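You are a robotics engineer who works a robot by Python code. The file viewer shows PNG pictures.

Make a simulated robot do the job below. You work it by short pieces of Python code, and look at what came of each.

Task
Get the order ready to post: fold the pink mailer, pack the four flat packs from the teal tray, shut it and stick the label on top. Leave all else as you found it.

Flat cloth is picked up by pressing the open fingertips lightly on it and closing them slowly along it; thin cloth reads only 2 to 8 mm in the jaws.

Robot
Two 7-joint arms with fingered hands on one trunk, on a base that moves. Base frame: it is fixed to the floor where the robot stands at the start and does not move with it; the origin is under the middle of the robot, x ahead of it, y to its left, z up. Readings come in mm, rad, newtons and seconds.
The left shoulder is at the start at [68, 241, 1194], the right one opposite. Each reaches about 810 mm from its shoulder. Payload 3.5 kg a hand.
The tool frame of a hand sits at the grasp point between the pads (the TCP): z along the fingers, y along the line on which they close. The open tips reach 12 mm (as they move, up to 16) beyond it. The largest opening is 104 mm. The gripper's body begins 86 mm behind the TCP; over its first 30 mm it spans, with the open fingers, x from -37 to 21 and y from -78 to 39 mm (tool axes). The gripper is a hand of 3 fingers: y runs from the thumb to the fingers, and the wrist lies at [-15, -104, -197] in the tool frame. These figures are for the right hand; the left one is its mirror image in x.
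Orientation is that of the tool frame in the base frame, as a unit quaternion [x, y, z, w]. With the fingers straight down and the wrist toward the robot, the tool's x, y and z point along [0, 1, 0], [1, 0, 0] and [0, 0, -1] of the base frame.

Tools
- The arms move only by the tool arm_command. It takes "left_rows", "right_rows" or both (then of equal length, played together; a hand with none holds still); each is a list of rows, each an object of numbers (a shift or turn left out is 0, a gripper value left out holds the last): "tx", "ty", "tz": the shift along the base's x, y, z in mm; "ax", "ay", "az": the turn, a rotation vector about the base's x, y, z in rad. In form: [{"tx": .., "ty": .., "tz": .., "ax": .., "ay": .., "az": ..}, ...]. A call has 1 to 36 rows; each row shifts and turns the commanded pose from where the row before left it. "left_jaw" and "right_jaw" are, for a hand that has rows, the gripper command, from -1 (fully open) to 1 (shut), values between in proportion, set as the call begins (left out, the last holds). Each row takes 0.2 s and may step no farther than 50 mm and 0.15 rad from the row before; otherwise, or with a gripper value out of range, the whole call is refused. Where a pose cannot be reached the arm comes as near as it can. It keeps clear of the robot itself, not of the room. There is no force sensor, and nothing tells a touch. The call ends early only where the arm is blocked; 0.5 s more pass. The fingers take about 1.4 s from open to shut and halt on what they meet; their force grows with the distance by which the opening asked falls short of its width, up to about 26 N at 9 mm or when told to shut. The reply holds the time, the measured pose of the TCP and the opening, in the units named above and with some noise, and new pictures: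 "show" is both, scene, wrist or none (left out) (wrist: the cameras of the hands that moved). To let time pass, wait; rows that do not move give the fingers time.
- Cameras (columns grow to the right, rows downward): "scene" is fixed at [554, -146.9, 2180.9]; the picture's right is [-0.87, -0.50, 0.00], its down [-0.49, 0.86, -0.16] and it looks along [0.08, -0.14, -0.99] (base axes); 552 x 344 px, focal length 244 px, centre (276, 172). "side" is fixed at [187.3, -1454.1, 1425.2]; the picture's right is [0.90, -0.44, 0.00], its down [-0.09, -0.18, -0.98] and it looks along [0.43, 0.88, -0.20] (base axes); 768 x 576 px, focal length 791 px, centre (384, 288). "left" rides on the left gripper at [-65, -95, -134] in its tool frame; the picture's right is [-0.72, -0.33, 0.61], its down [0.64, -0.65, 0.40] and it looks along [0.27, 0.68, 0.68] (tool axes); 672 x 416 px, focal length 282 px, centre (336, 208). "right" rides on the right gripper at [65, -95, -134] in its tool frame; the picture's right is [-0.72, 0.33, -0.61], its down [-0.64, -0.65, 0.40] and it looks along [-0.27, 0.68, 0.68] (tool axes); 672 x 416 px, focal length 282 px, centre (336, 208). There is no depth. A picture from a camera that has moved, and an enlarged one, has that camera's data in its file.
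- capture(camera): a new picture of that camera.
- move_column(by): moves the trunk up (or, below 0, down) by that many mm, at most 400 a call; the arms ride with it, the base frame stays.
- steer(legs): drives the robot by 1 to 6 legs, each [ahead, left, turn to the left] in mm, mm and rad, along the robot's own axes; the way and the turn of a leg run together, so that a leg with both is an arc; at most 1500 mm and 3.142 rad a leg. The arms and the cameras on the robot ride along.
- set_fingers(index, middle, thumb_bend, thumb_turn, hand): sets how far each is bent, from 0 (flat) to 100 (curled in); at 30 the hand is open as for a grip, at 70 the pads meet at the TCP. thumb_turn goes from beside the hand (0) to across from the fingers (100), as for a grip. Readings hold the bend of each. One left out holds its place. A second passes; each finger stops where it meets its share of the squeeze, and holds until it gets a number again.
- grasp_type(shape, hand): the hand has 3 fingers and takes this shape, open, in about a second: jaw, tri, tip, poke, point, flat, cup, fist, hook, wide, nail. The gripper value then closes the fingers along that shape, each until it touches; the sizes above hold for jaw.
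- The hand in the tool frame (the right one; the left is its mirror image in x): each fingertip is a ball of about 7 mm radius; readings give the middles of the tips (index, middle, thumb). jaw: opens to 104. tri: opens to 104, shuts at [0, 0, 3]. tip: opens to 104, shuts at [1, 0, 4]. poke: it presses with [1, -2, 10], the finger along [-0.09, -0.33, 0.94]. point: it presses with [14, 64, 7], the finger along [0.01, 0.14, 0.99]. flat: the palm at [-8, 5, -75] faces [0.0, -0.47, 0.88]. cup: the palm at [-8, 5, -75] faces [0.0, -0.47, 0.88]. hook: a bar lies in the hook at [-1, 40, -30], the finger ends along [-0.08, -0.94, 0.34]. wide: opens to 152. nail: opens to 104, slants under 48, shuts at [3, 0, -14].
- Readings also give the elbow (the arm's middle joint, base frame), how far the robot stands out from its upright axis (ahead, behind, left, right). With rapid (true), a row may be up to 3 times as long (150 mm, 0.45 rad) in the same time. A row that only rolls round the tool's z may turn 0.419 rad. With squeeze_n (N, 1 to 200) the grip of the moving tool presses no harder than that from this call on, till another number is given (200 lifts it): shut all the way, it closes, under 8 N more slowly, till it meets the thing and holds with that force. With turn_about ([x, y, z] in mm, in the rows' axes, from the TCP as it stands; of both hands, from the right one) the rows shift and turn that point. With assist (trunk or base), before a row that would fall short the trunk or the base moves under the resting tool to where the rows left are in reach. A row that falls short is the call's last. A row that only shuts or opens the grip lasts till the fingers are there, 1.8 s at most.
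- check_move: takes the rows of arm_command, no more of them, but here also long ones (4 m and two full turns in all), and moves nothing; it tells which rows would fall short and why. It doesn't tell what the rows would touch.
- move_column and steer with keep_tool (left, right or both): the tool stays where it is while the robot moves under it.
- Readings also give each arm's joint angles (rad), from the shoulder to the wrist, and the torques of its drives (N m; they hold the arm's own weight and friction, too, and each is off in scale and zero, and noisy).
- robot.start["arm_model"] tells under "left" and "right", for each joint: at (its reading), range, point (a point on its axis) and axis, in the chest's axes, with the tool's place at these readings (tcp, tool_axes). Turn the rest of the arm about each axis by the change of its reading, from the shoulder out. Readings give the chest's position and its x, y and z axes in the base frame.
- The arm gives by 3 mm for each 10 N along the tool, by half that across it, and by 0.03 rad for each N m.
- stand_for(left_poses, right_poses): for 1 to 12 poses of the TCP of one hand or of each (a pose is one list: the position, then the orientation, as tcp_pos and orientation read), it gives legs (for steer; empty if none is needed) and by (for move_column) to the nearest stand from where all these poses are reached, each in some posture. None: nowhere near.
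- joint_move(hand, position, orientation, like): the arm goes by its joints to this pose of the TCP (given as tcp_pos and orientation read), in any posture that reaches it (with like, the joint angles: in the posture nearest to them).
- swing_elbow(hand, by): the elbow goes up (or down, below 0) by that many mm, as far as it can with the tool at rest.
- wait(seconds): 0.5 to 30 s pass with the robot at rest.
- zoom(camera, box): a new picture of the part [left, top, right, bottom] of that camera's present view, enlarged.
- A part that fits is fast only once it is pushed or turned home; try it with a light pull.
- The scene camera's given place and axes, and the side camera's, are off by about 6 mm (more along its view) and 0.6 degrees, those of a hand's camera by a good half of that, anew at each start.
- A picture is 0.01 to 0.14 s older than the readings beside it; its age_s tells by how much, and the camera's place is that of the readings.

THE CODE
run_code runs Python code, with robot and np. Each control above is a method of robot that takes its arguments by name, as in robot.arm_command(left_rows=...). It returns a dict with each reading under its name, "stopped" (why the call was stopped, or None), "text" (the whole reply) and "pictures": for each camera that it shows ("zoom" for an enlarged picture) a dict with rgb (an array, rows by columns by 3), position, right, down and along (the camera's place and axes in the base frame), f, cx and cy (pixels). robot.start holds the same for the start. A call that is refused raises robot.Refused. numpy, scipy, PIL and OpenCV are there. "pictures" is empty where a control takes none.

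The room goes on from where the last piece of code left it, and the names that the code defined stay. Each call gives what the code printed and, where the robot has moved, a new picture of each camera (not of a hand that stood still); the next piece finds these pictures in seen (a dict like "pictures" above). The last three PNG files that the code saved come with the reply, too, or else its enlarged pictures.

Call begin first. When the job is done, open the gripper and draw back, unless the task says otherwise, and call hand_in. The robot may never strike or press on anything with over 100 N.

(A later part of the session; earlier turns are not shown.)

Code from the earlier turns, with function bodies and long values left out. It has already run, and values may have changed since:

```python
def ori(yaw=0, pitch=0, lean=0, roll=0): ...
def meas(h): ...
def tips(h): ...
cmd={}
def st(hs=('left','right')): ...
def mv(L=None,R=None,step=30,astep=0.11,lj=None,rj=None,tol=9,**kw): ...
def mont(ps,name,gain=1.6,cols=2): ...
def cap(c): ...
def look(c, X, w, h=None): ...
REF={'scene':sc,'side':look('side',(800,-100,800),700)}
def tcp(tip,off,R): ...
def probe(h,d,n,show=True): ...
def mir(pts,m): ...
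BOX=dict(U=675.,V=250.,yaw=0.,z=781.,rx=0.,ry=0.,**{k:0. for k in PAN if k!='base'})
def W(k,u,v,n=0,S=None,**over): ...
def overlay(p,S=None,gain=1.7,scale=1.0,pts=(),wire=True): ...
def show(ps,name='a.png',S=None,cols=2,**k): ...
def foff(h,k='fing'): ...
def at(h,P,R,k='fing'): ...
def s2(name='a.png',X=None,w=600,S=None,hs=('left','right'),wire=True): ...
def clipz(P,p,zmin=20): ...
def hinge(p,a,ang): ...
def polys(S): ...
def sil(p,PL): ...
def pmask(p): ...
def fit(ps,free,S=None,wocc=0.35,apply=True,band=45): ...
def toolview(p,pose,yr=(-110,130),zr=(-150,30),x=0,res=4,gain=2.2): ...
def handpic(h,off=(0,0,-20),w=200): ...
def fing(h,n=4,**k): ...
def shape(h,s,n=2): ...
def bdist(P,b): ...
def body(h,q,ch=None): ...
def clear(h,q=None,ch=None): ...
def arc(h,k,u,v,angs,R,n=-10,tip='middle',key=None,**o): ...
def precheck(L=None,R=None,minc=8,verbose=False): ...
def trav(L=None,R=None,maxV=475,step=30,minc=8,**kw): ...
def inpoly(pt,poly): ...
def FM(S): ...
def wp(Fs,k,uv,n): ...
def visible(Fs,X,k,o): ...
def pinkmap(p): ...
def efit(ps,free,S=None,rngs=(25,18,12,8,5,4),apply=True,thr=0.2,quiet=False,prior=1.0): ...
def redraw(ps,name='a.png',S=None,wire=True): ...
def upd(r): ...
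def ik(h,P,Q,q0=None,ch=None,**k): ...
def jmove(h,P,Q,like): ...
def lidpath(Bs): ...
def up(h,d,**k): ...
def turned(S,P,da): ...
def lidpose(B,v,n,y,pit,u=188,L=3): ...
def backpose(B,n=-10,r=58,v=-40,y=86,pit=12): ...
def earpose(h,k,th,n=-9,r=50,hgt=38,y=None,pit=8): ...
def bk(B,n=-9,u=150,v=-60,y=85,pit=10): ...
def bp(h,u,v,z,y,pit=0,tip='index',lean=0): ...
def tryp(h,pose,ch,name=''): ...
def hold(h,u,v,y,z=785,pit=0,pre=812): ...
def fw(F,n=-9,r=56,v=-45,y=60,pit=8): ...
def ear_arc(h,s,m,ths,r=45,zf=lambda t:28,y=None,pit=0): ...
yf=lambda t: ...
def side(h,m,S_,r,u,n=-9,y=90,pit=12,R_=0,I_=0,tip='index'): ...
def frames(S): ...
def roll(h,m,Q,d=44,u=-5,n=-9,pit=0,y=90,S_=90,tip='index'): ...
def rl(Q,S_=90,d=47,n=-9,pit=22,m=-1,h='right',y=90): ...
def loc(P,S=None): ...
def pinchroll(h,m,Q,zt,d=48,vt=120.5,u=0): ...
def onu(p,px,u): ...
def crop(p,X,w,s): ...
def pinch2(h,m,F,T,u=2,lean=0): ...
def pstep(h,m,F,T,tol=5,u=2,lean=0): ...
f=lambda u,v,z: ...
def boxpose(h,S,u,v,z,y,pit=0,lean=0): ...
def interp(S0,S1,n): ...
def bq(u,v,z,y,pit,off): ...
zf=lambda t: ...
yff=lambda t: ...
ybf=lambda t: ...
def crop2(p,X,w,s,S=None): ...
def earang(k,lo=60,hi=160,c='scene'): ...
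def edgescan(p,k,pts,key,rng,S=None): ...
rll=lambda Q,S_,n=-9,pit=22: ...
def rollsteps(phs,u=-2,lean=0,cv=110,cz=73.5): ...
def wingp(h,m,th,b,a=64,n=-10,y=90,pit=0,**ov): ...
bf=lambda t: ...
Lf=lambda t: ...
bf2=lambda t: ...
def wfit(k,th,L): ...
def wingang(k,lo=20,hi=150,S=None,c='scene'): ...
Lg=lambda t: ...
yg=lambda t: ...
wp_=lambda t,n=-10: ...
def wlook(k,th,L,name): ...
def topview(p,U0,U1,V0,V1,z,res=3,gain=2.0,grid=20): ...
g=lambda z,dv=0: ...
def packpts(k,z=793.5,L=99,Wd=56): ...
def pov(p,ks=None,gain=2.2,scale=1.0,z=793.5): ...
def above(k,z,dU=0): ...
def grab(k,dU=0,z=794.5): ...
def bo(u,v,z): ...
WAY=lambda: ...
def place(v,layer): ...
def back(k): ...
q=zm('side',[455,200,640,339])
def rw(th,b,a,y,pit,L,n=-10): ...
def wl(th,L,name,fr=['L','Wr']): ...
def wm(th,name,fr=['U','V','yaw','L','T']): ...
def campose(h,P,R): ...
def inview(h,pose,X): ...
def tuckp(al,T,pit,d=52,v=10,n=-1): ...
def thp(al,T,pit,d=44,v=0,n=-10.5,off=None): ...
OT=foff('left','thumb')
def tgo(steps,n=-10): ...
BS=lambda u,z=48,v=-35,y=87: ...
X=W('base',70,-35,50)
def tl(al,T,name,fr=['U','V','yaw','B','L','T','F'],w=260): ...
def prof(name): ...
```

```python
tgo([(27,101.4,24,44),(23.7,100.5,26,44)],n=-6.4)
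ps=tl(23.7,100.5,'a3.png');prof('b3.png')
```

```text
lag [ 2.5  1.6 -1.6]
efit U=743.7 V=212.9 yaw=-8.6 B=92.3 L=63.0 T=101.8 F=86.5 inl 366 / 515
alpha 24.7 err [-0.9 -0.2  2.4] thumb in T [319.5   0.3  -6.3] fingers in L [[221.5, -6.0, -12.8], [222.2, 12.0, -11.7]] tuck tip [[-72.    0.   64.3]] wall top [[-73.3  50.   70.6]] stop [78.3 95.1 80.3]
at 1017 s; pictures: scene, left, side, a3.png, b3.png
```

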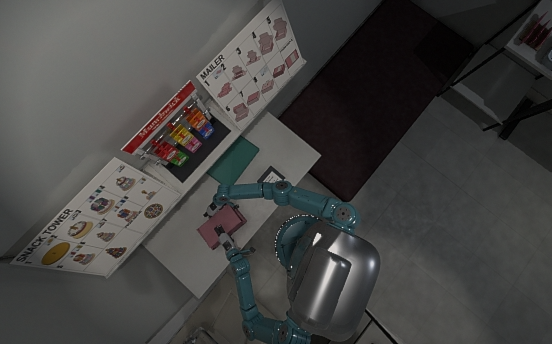

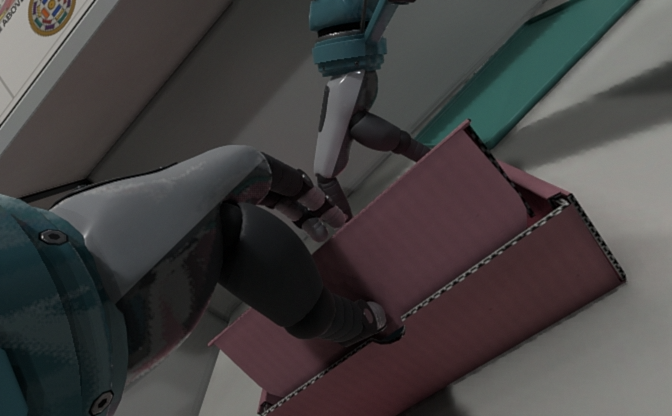

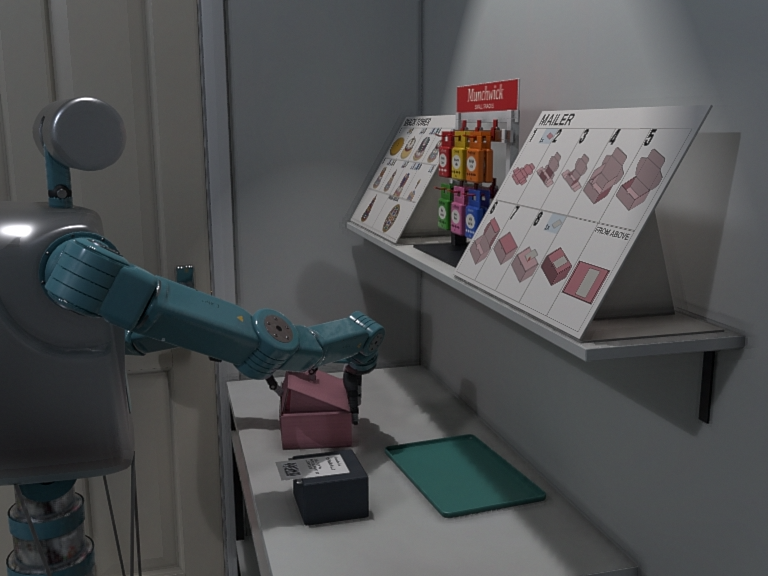

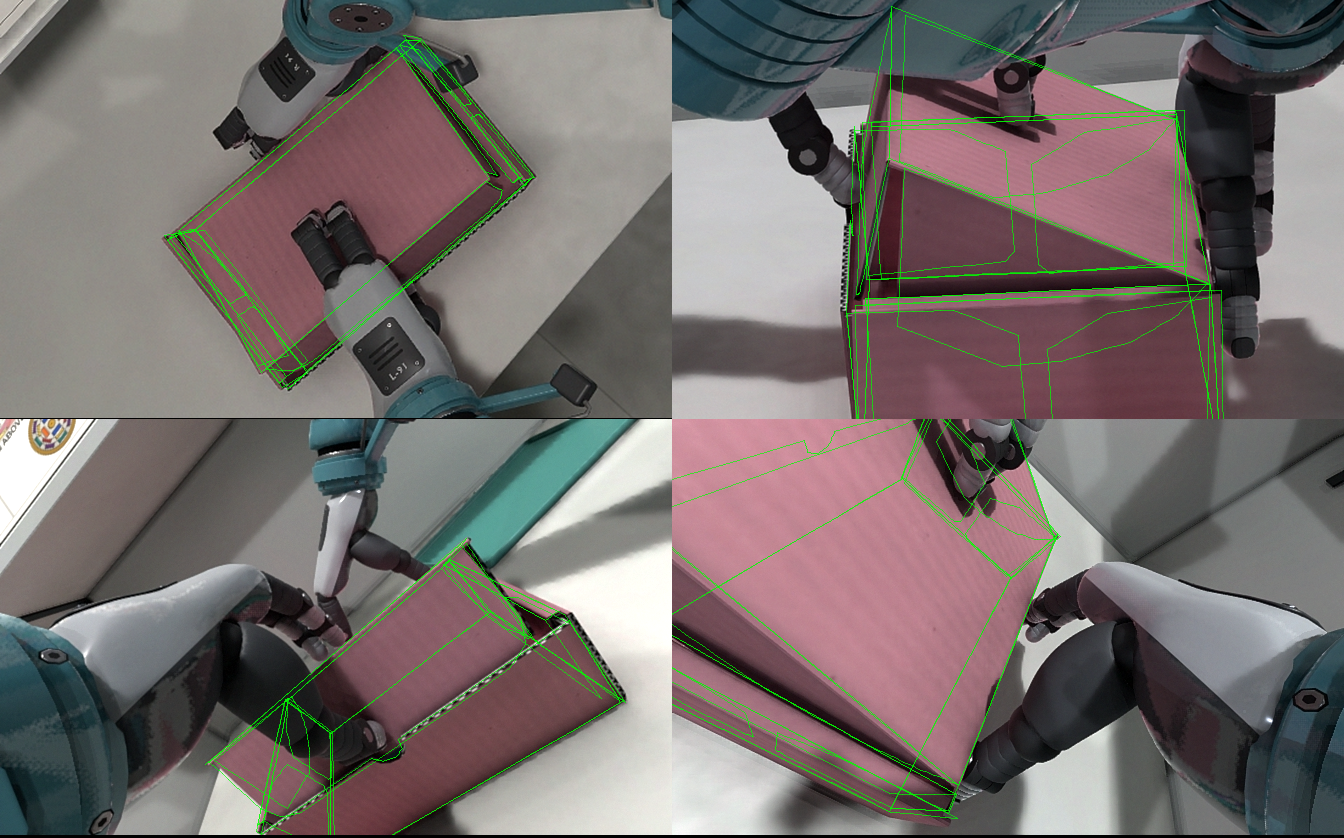

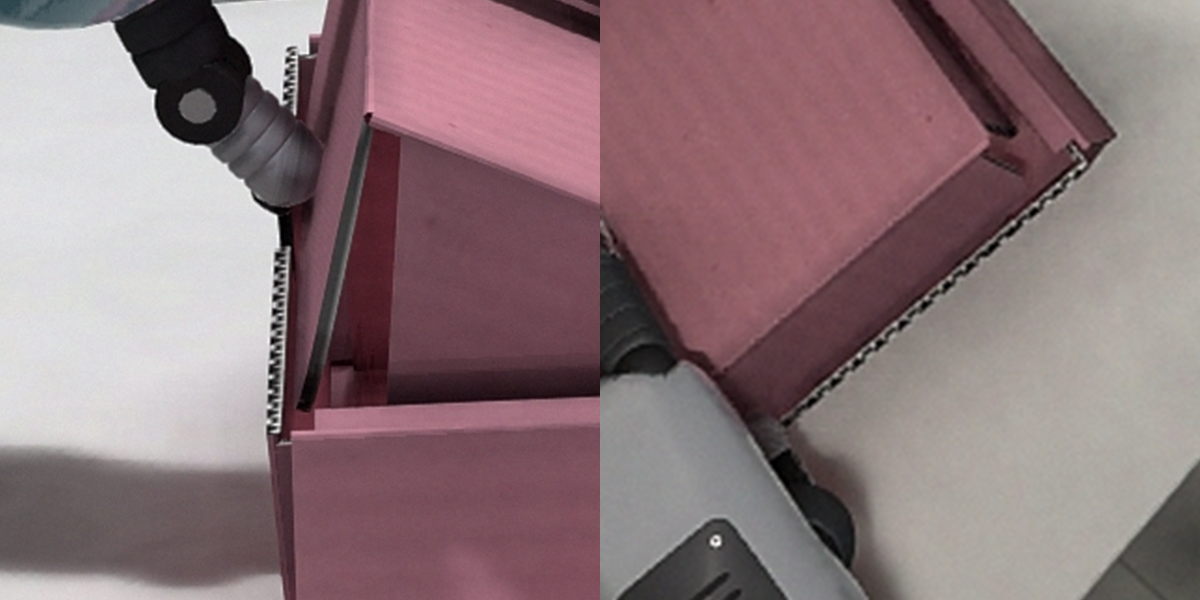

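```python
P,R=cmd['left'];t=P+R@OT;ub=frames(BOX)['base'][:3,0]
R2=ori(BOX['yaw'],18);mv(L=(tcp(t-3*ub+[0,0,-2],OT,R2),R2),step=2.5,astep=0.035,tol=12)
ps=tl(20,98,'a3.png')
fing('left',n=2,thumb_bend=28)
ps=tl(20,95,'c3.png');prof('b3.png');print(loc(tips('left')).round(1))
```

```text
efit U=743.5 V=213.8 yaw=-8.7 B=92.2 L=68.8 T=101.0 F=85.8 inl 421 / 579
alpha 19.0 err [-0.2  0.2  2. ] thumb in T [308.7  -0.3  -8.7] fingers in L [[214.4, -6.0, -10.1], [214.7, 11.5, -9.7]] tuck tip [[-71.4   0.   50.8]] wall top [[-74.2  50.   70.5]] stop [79.  95.3 79.4]
left bend [48.0, 46.0, 29.0, 100.0] [[-5.8, 37.4, 3.8], [11.1, 38.2, 4.4], [3.6, -60.1, 1.3]]
efit U=742.9 V=213.8 yaw=-8.7 B=92.3 L=68.8 T=101.0 F=85.6 inl 415 / 584
alpha 18.9 err [-0.7 -0.1  3.3] thumb in T [315.3   3.9 -29.2] fingers in L [[215.8, -5.8, -11.0], [214.8, 11.1, -11.1]] tuck tip [[-71.5   0.   50.5]] wall top [[-74.4  50.   70.5]] stop [78.4 95.7 80.7]
[[ -2.   -5.8 105.9]
 [ -1.   11.1 105.7]
 [-95.2   3.9  77.5]]
at 1022 s; pictures: scene, left, side, a3.png, c3.png, b3.png
```

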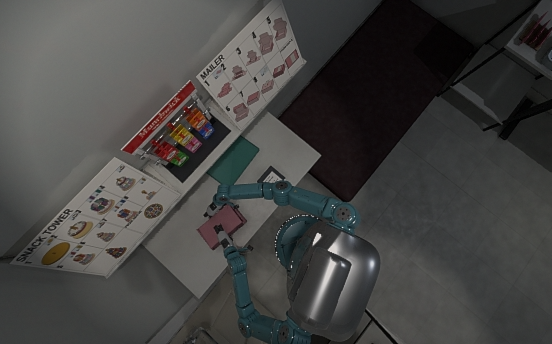

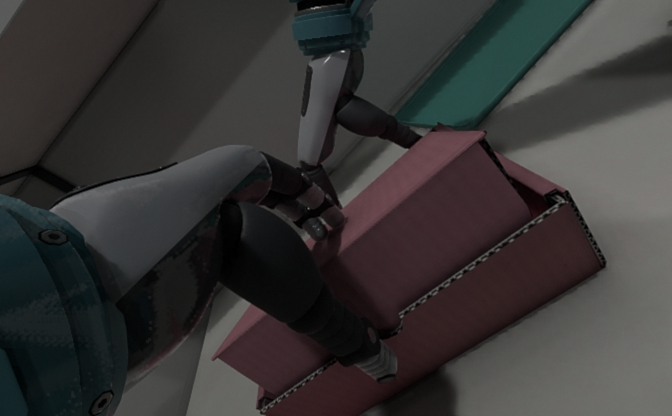

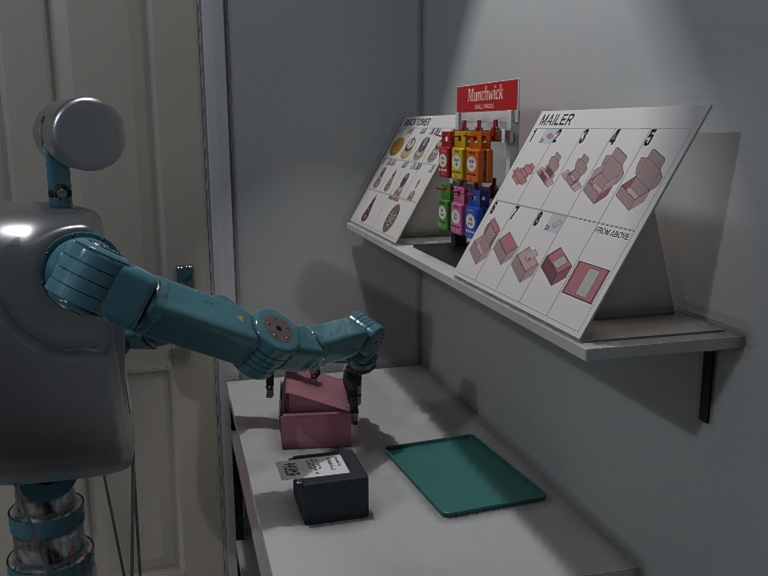

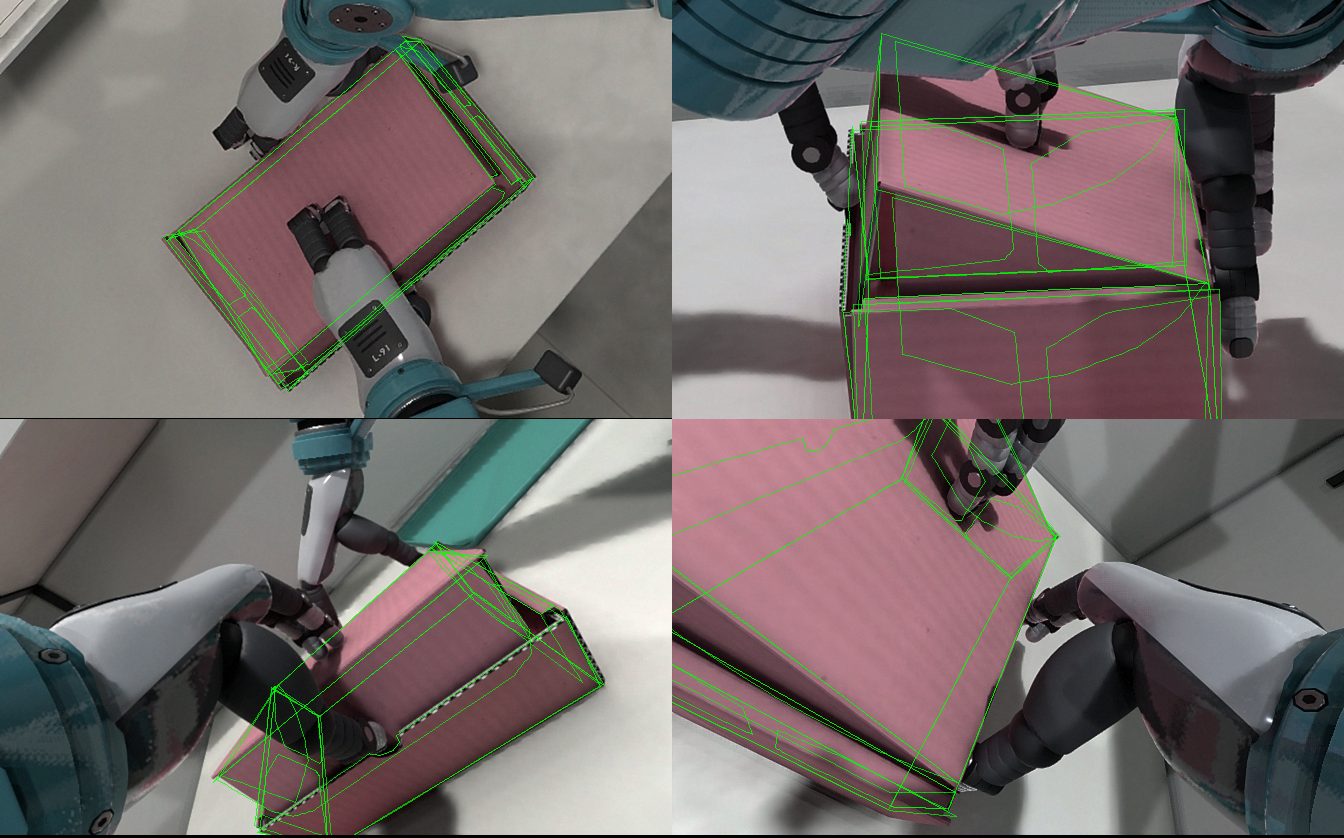

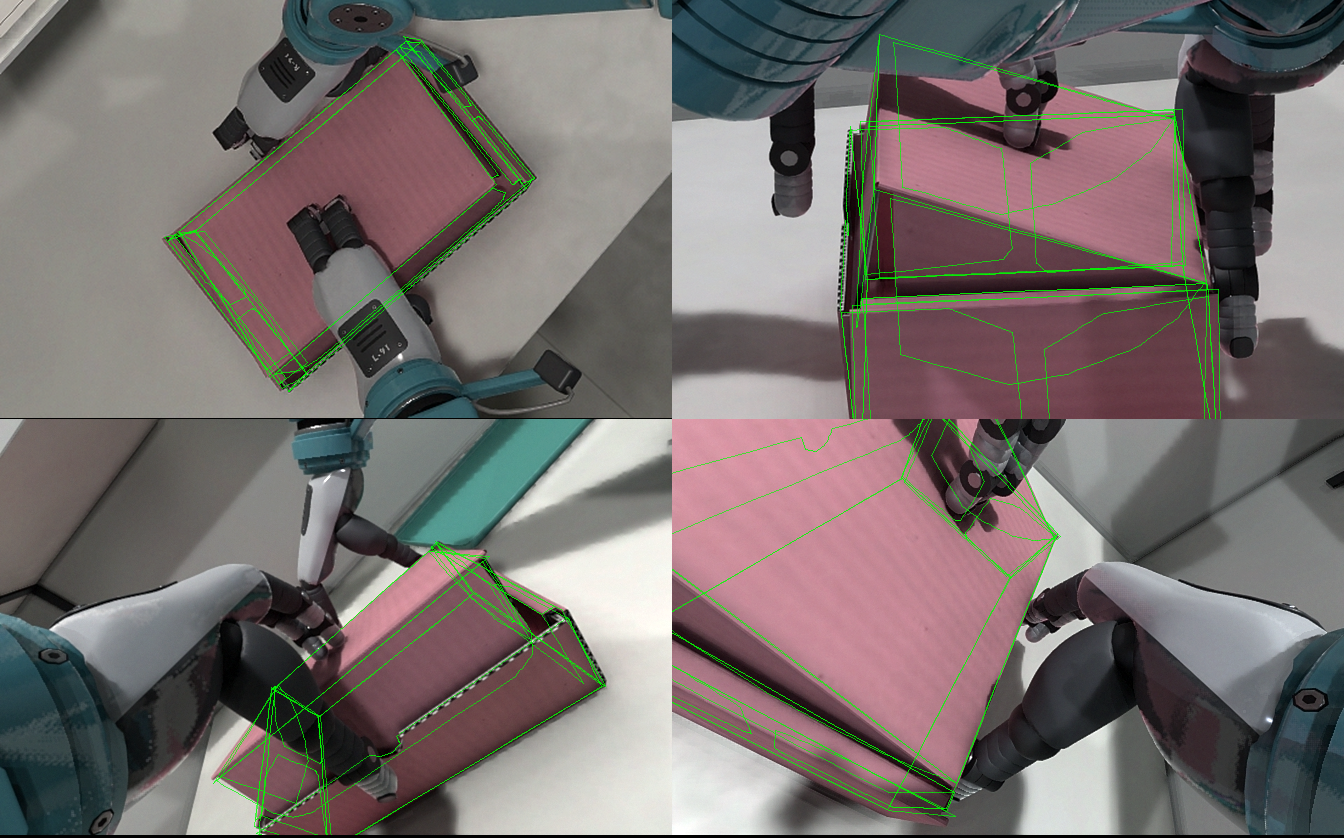

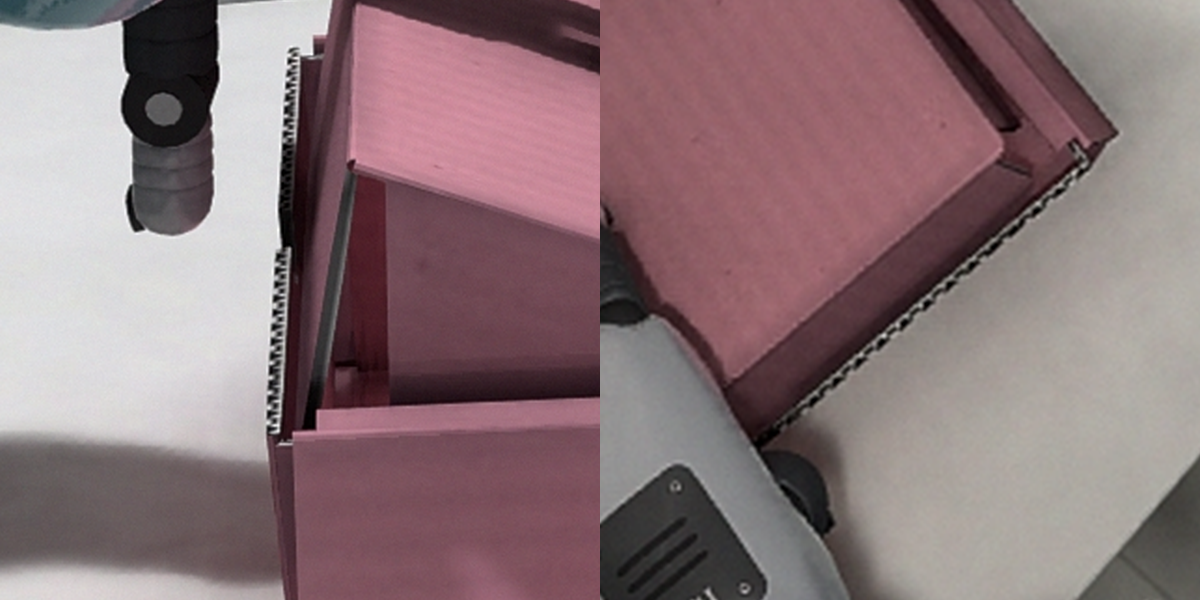

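```python
OF=foff('left')
def lidp(al,pit,a=75,v=3,n=-10,off=None):
    S=dict(BOX,L=180-BOX['B']-al);R=ori(BOX['yaw'],pit)
    return (tcp(W('L',140+a,v,n,S=S),OF if off is None else off,R),R)
print(lidp(19,18)[0]-cmd['left'][0])
mv(L=[lidp(12,16,n=-8),lidp(3,14,n=-8)],step=3,astep=0.035,tol=12)
ps=tl(3,91,'a3.png',['U','V','yaw','B','L','F']);prof('b3.png');print(loc(tips('left')).round(1));st(['left'])
```

```text
[-0.7  0.1  2.7]
efit U=741.8 V=213.4 yaw=-8.7 B=91.8 L=85.8 F=86.0 inl 485 / 661
alpha 2.4 err [-2.  -1.   1.9] thumb in T [287.8   3.1 -37.3] fingers in L [[216.9, -6.1, -10.9], [215.3, 10.8, -11.2]] tuck tip [[-70.7  -0.   11.9]] wall top [[-73.9  50.   70.5]] stop [80.4 96.6 81.7]
[[  -9.6   -6.1   85. ]
 [  -8.    10.8   85.3]
 [-104.8    3.1   63.7]]
left tcp [695.5 220.1 860.6] err [-2.  -1.   1.9] rot err 0.2 open 82.4 elbow [332.7 429.2 977. ] q [ 35.  29. -50. 111.  12. -61.  36.]
   tips [[731.4, 208.8, 866.0], [735.5, 225.3, 866.3], [638.7, 232.3, 844.7]] bend [48.0, 46.0, 33.0, 100.0]
at 1024 s; pictures: scene, right, left, side, a3.png, b3.png
```

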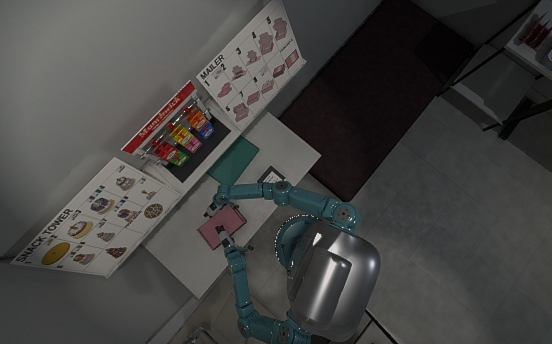

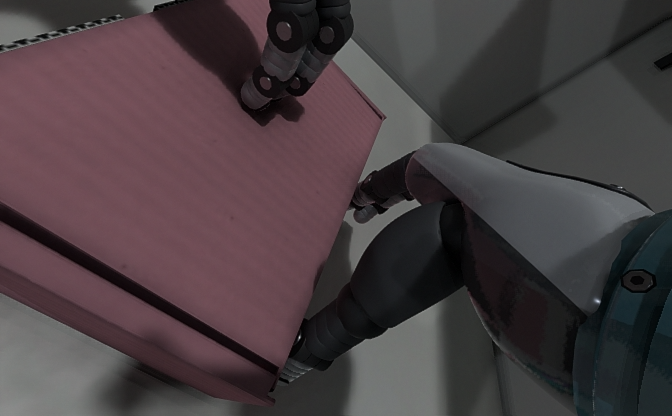

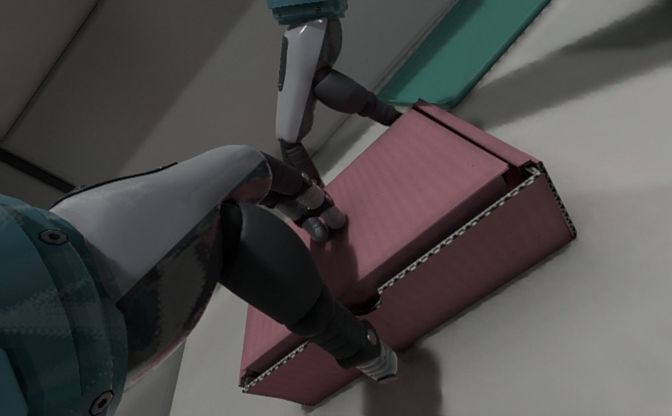

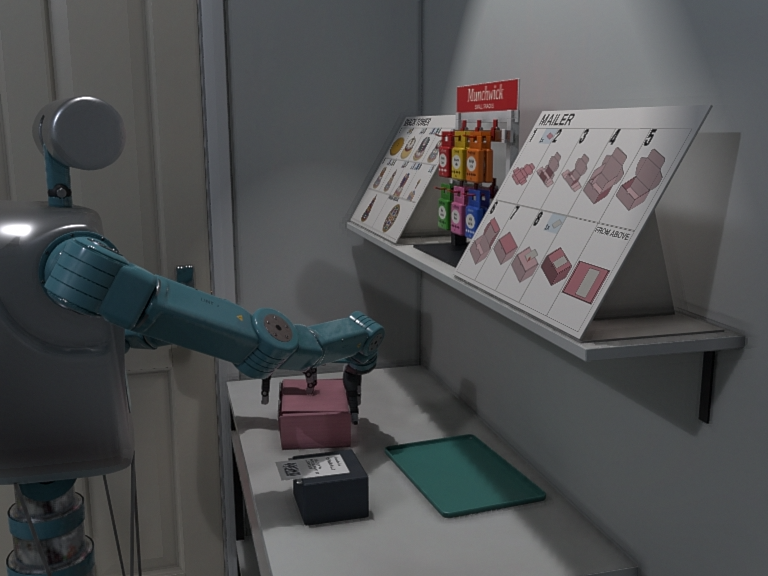

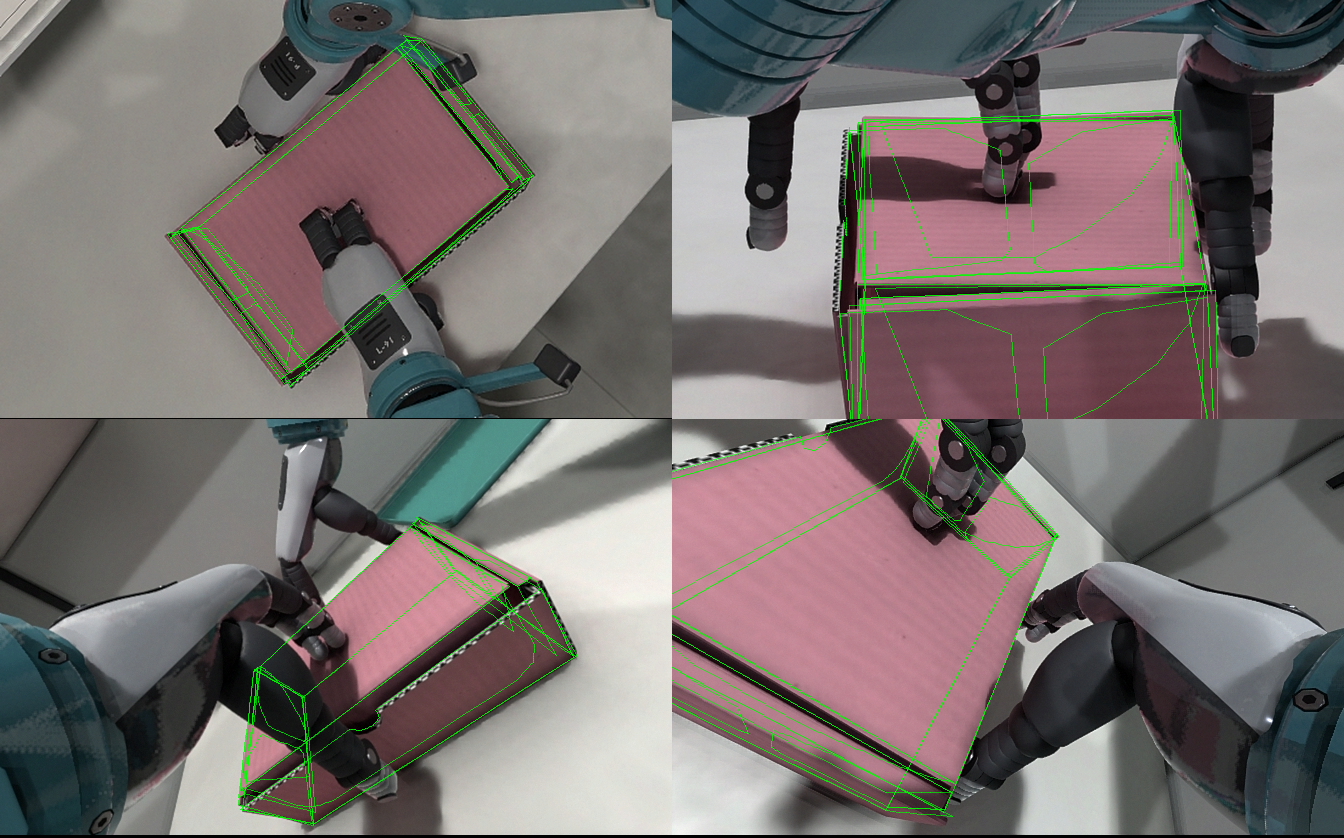

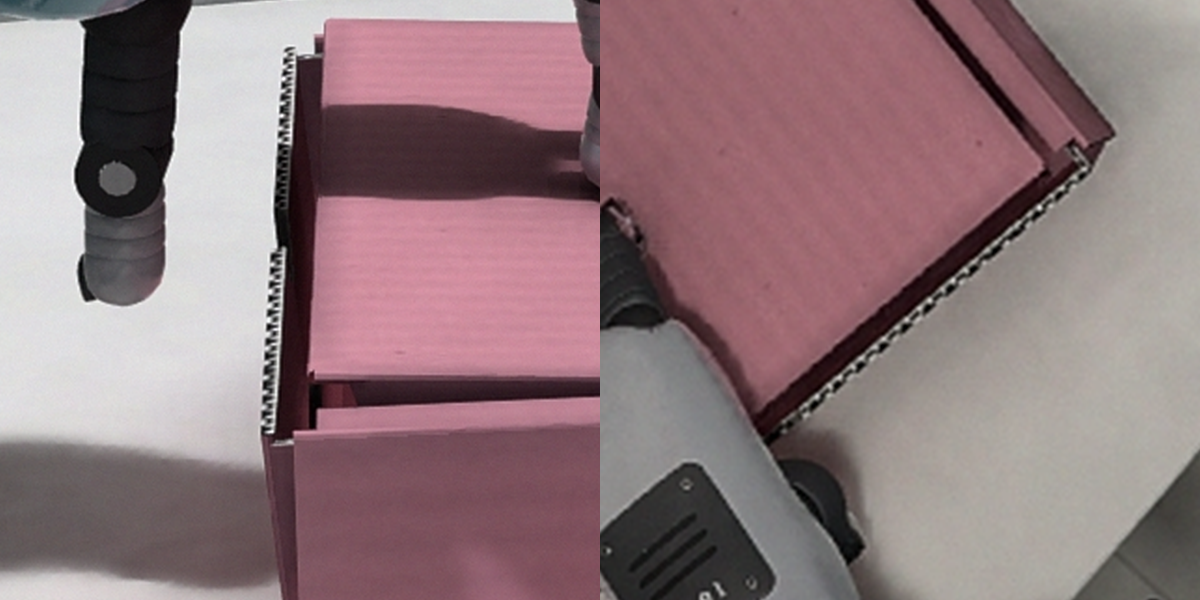

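```python
mv(L=[lidp(-2,14,n=-7)],step=2,astep=0.035,tol=12)
upd(robot.wait(seconds=1.0))
ps=tl(-2,87,'a3.png',['U','V','yaw','B','L','F']);prof('b3.png')
mv(R=BS(105,50),step=8)
mv(L=(cmd['left'][0]+[0,0,14],),step=2,tol=12)
upd(robot.wait(seconds=1.5))
ps=tl(1,88,'c3.png',['U','V','yaw','B','L','F']);print(loc(tips('left')).round(1))
```

```text
efit U=741.9 V=212.8 yaw=-8.8 B=92.0 L=87.3 F=85.5 inl 422 / 663
alpha 0.7 err [-1.1 -0.3  2.3] thumb in T [292.7   3.7 -36.6] fingers in L [[216.7, -5.2, -6.2], [216.8, 11.4, -5.9]] tuck tip [[-73.6  -0.    8.2]] wall top [[-74.5  50.   70.5]] stop [80.1 96.4 81.6]
efit U=742.3 V=213.1 yaw=-8.8 B=91.8 L=87.5 F=85.4 inl 471 / 644
alpha 0.7 err [-1.4  0.4  1.5] thumb in T [278.7   3.8 -38.6] fingers in L [[217.9, -4.9, -19.3], [219.3, 12.5, -18.9]] tuck tip [[-72.3   0.    8.1]] wall top [[-74.7  50.   70.5]] stop [102.  118.3 101.4]
[[ -10.8   -4.9   91.2]
 [ -12.3   12.5   90.8]
 [-106.     3.8   69.7]]
at 1030 s; pictures: scene, right, left, side, a3.png, b3.png, c3.png
```

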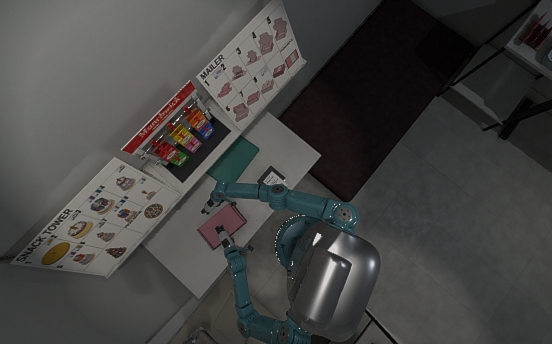

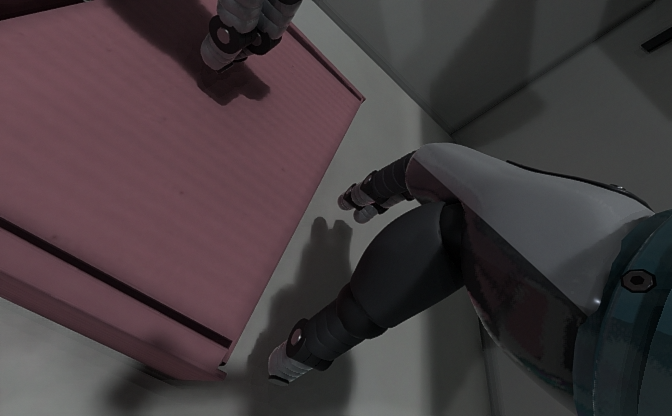

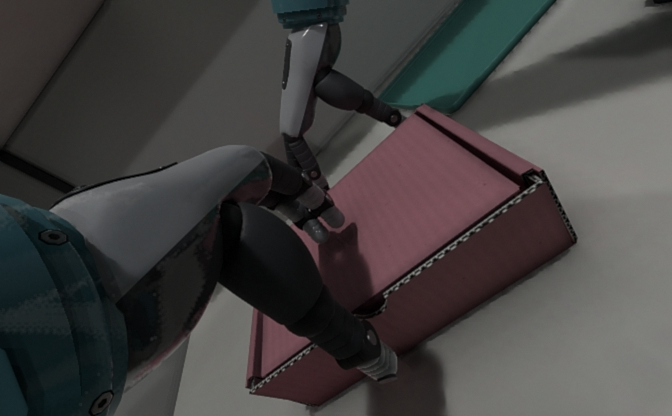

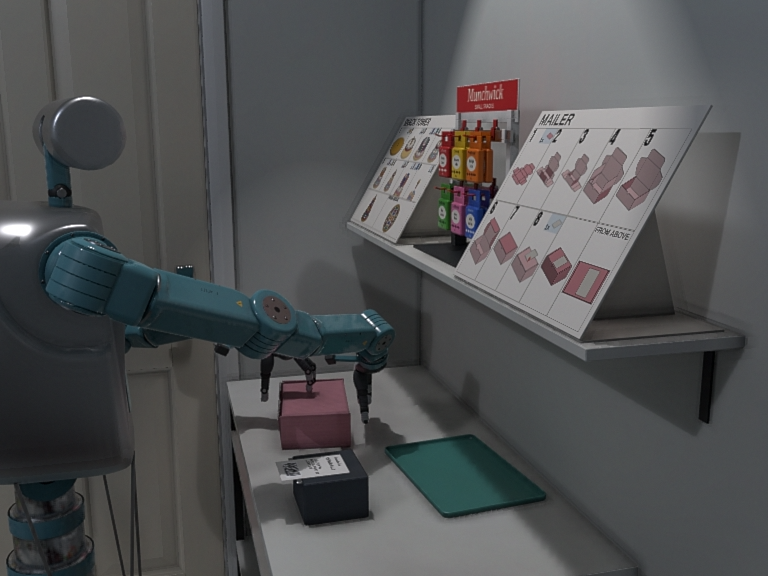

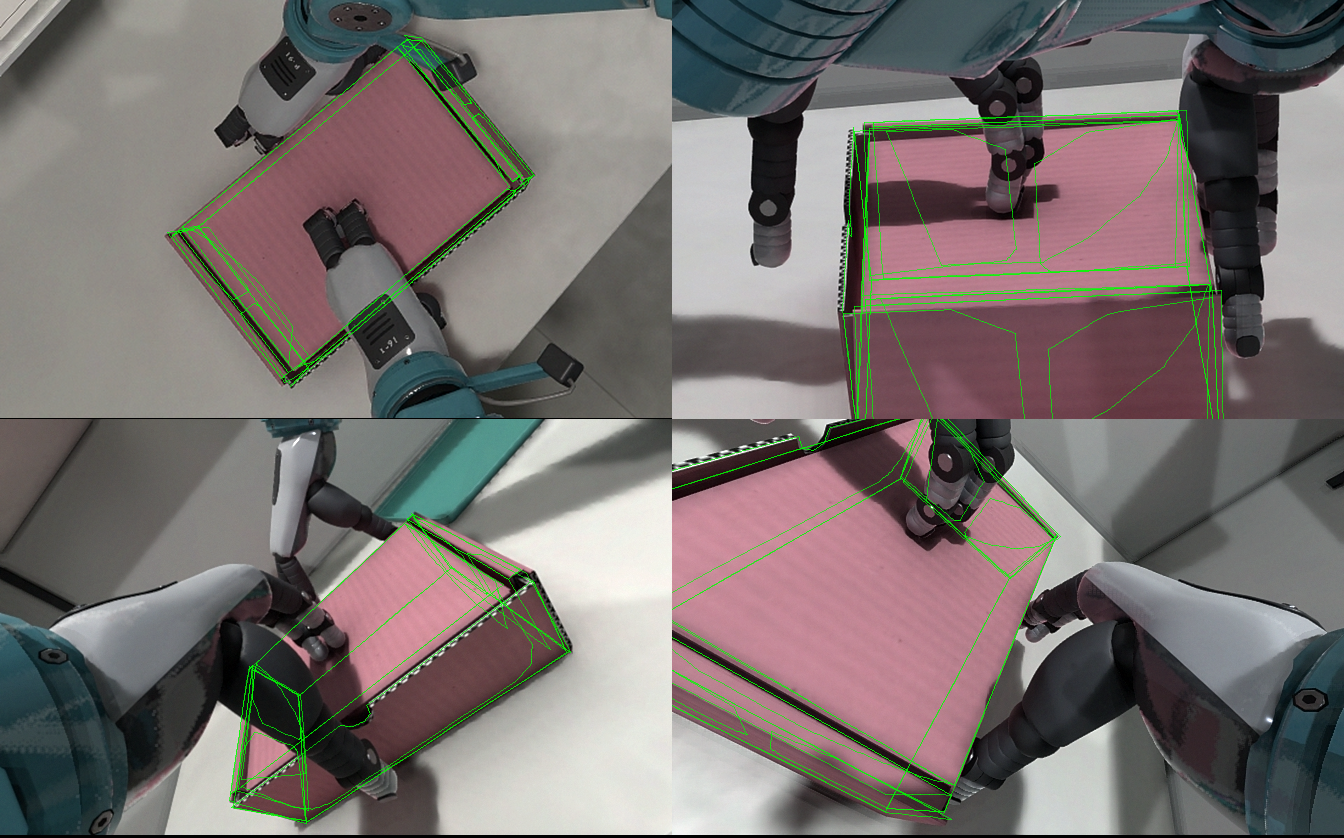

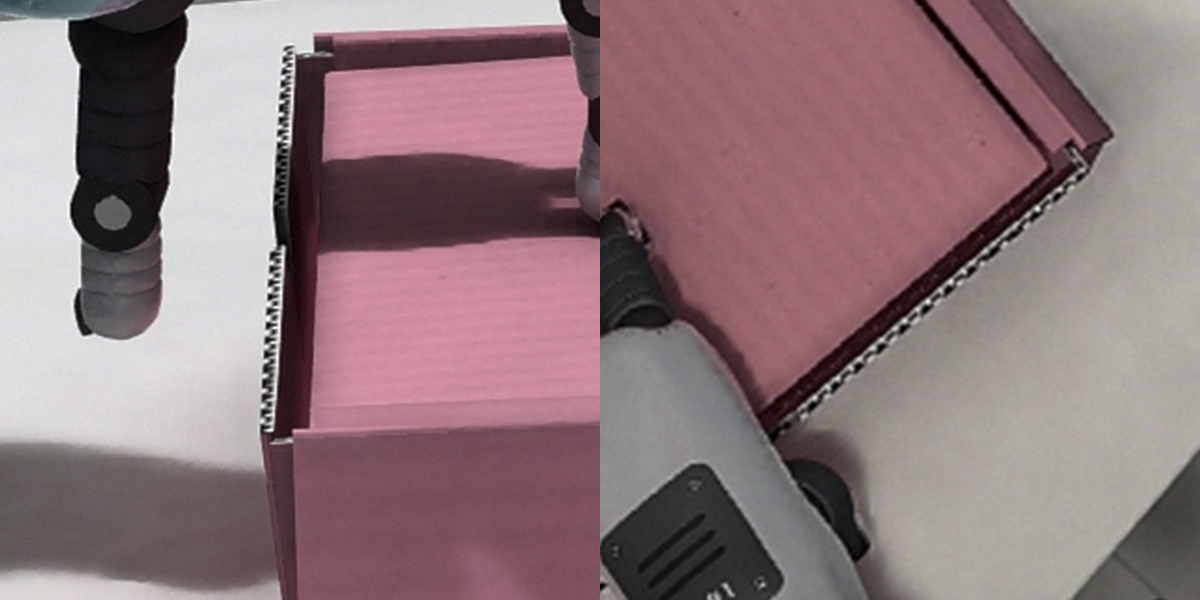

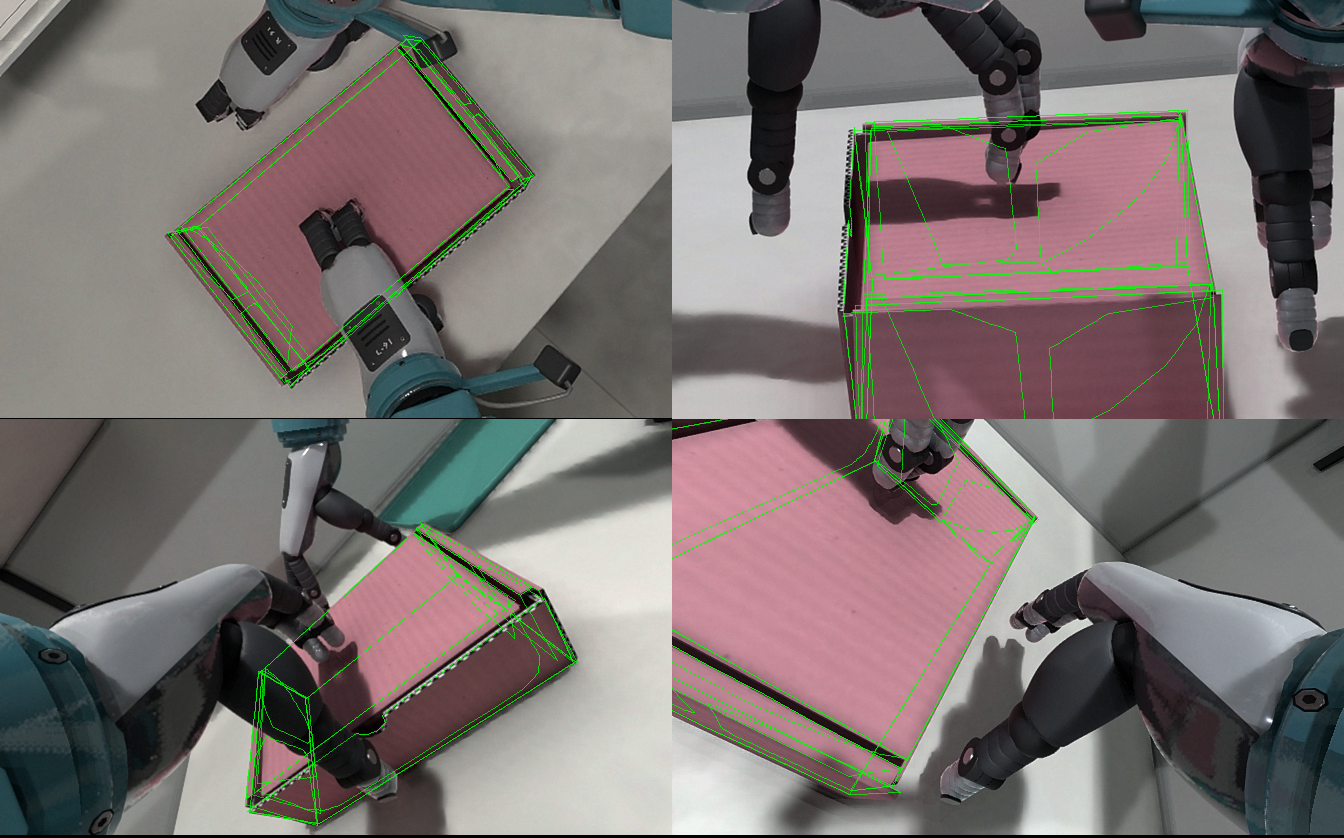

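```python
BOX.update(L=90,T=87,B=91.8)
mv(L=(cmd['left'][0]+[0,0,55],),R=(cmd['right'][0]+[0,0,70],),step=15)
mv(L=[(np.array([680,330,935.]),ori(-2,14))],step=25,lj=1-30/52)
pr=[BS(110,125,-120,82),(np.array([790,-30,935.]),ori(45,10)),(np.array([700,-130,960.]),ori(15,15)),(np.array([610,-200,950.]),ori(0,25))]
precheck(R=pr,verbose=True)
mv(R=pr,step=30)
X=np.array([690,-150,853.])
q=[look('side',X,200),look('scene',X,200),cap('right')]
mont([overlay(q[0],wire=False,gain=1.6),overlay(q[1],wire=False,gain=1.6,scale=1.39),overlay(q[2],wire=False,gain=1.7),topview(q[1],590,790,-250,-50,853,res=3)],'a3.png')
ps=s2('c1.png');st()
```

```text
Traceback (most recent call last):
  File "code196", line 5, in <module>
    precheck(R=pr,verbose=True)
    ~~~~~~~~^^^^^^^^^^^^^^^^^^^
  File "code36", line 7, in precheck
    if e>0.01: raise Short(f'unreachable {h} {P} q={np.degrees(q).round()}')
               ^^^^^^^^^^^^^^^^^^^^^^^^^^^^^^^^^^^^^^^^^^^^^^^^^^^^^^^^^^^^^
Short: unreachable right [ 700. -130.  960.] q=[  94.   75. -112.  144.   16.  -67.   89.]
at 1033 s; pictures: scene, right, left, side
```

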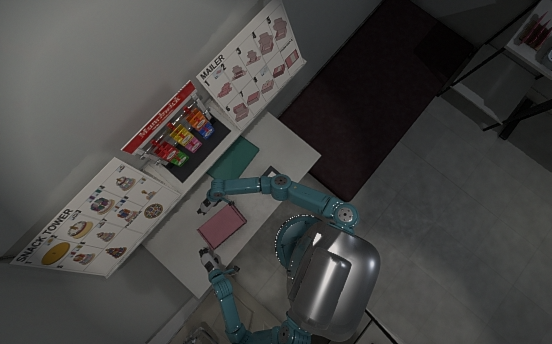

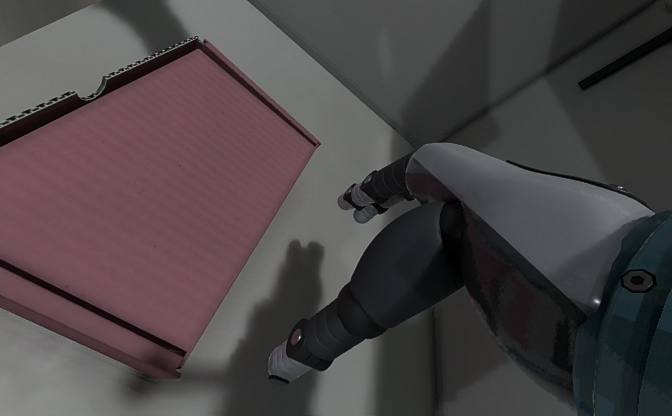

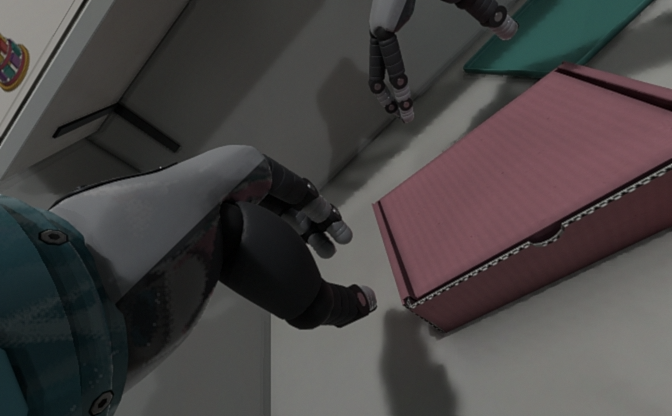

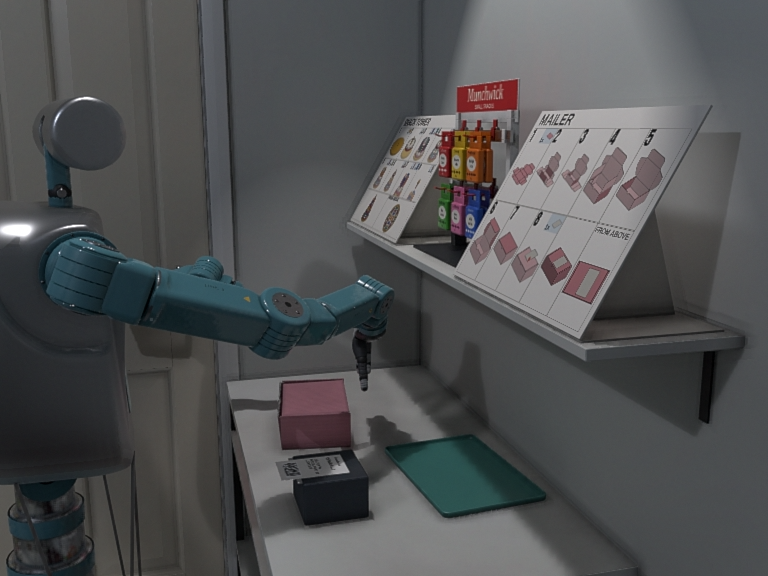

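```python
pr=[BS(110,135,-100,80),(np.array([860,-20,930.]),ori(45,10)),(np.array([870,-250,950.]),ori(10,15))]
precheck(R=pr,verbose=True)
mv(R=pr[:2],step=30,rj=1-40/52)
X=np.array([690,-150,853.])
q=[look('side',X,200),look('scene',X,200),cap('right')]
mont([overlay(q[0],wire=False,gain=1.6),overlay(q[1],wire=False,gain=1.6,scale=1.39),overlay(q[2],wire=False,gain=1.7),topview(cap('scene'),-700,700,-700,700,0,res=0.45)],'a3.png')
print(REF.keys() if hasattr(REF,'keys') else len(REF));st()
```

```text
right min clear (41, 'shelf', 'fore') margin 35 end elbow [ 494. -452. 1123.] [ 37.  71. -37. 105.  39. -47.  44.]
dict_keys(['scene', 'side', 'right'])
left tcp [680.9 331.3 935.7] err [0.9 1.3 0.7] rot err 0.3 open 30.4 elbow [ 303.4  488.2 1028.1] q [ 37.  45. -38. 121.  28. -66.  35.]
   tips [[703.2, 324.9, 937.3], [703.2, 341.4, 937.0], [659.4, 332.0, 926.8]] bend [59.0, 59.0, 58.0, 100.0]
right tcp [859.3 -21.2 931.7] err [-0.7 -1.2  1.7] rot err 0.3 open 39.9 elbow [ 582.8 -331.7 1070.9] q [ 57.  42. -50.  92.  55. -54.   9.]
   tips [[874.5, 2.1, 932.8], [887.1, -9.8, 932.3], [839.5, -40.8, 924.1]] bend [54.0, 54.0, 54.0, 100.0]
at 1035 s; pictures: scene, right, side, a3.png
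```

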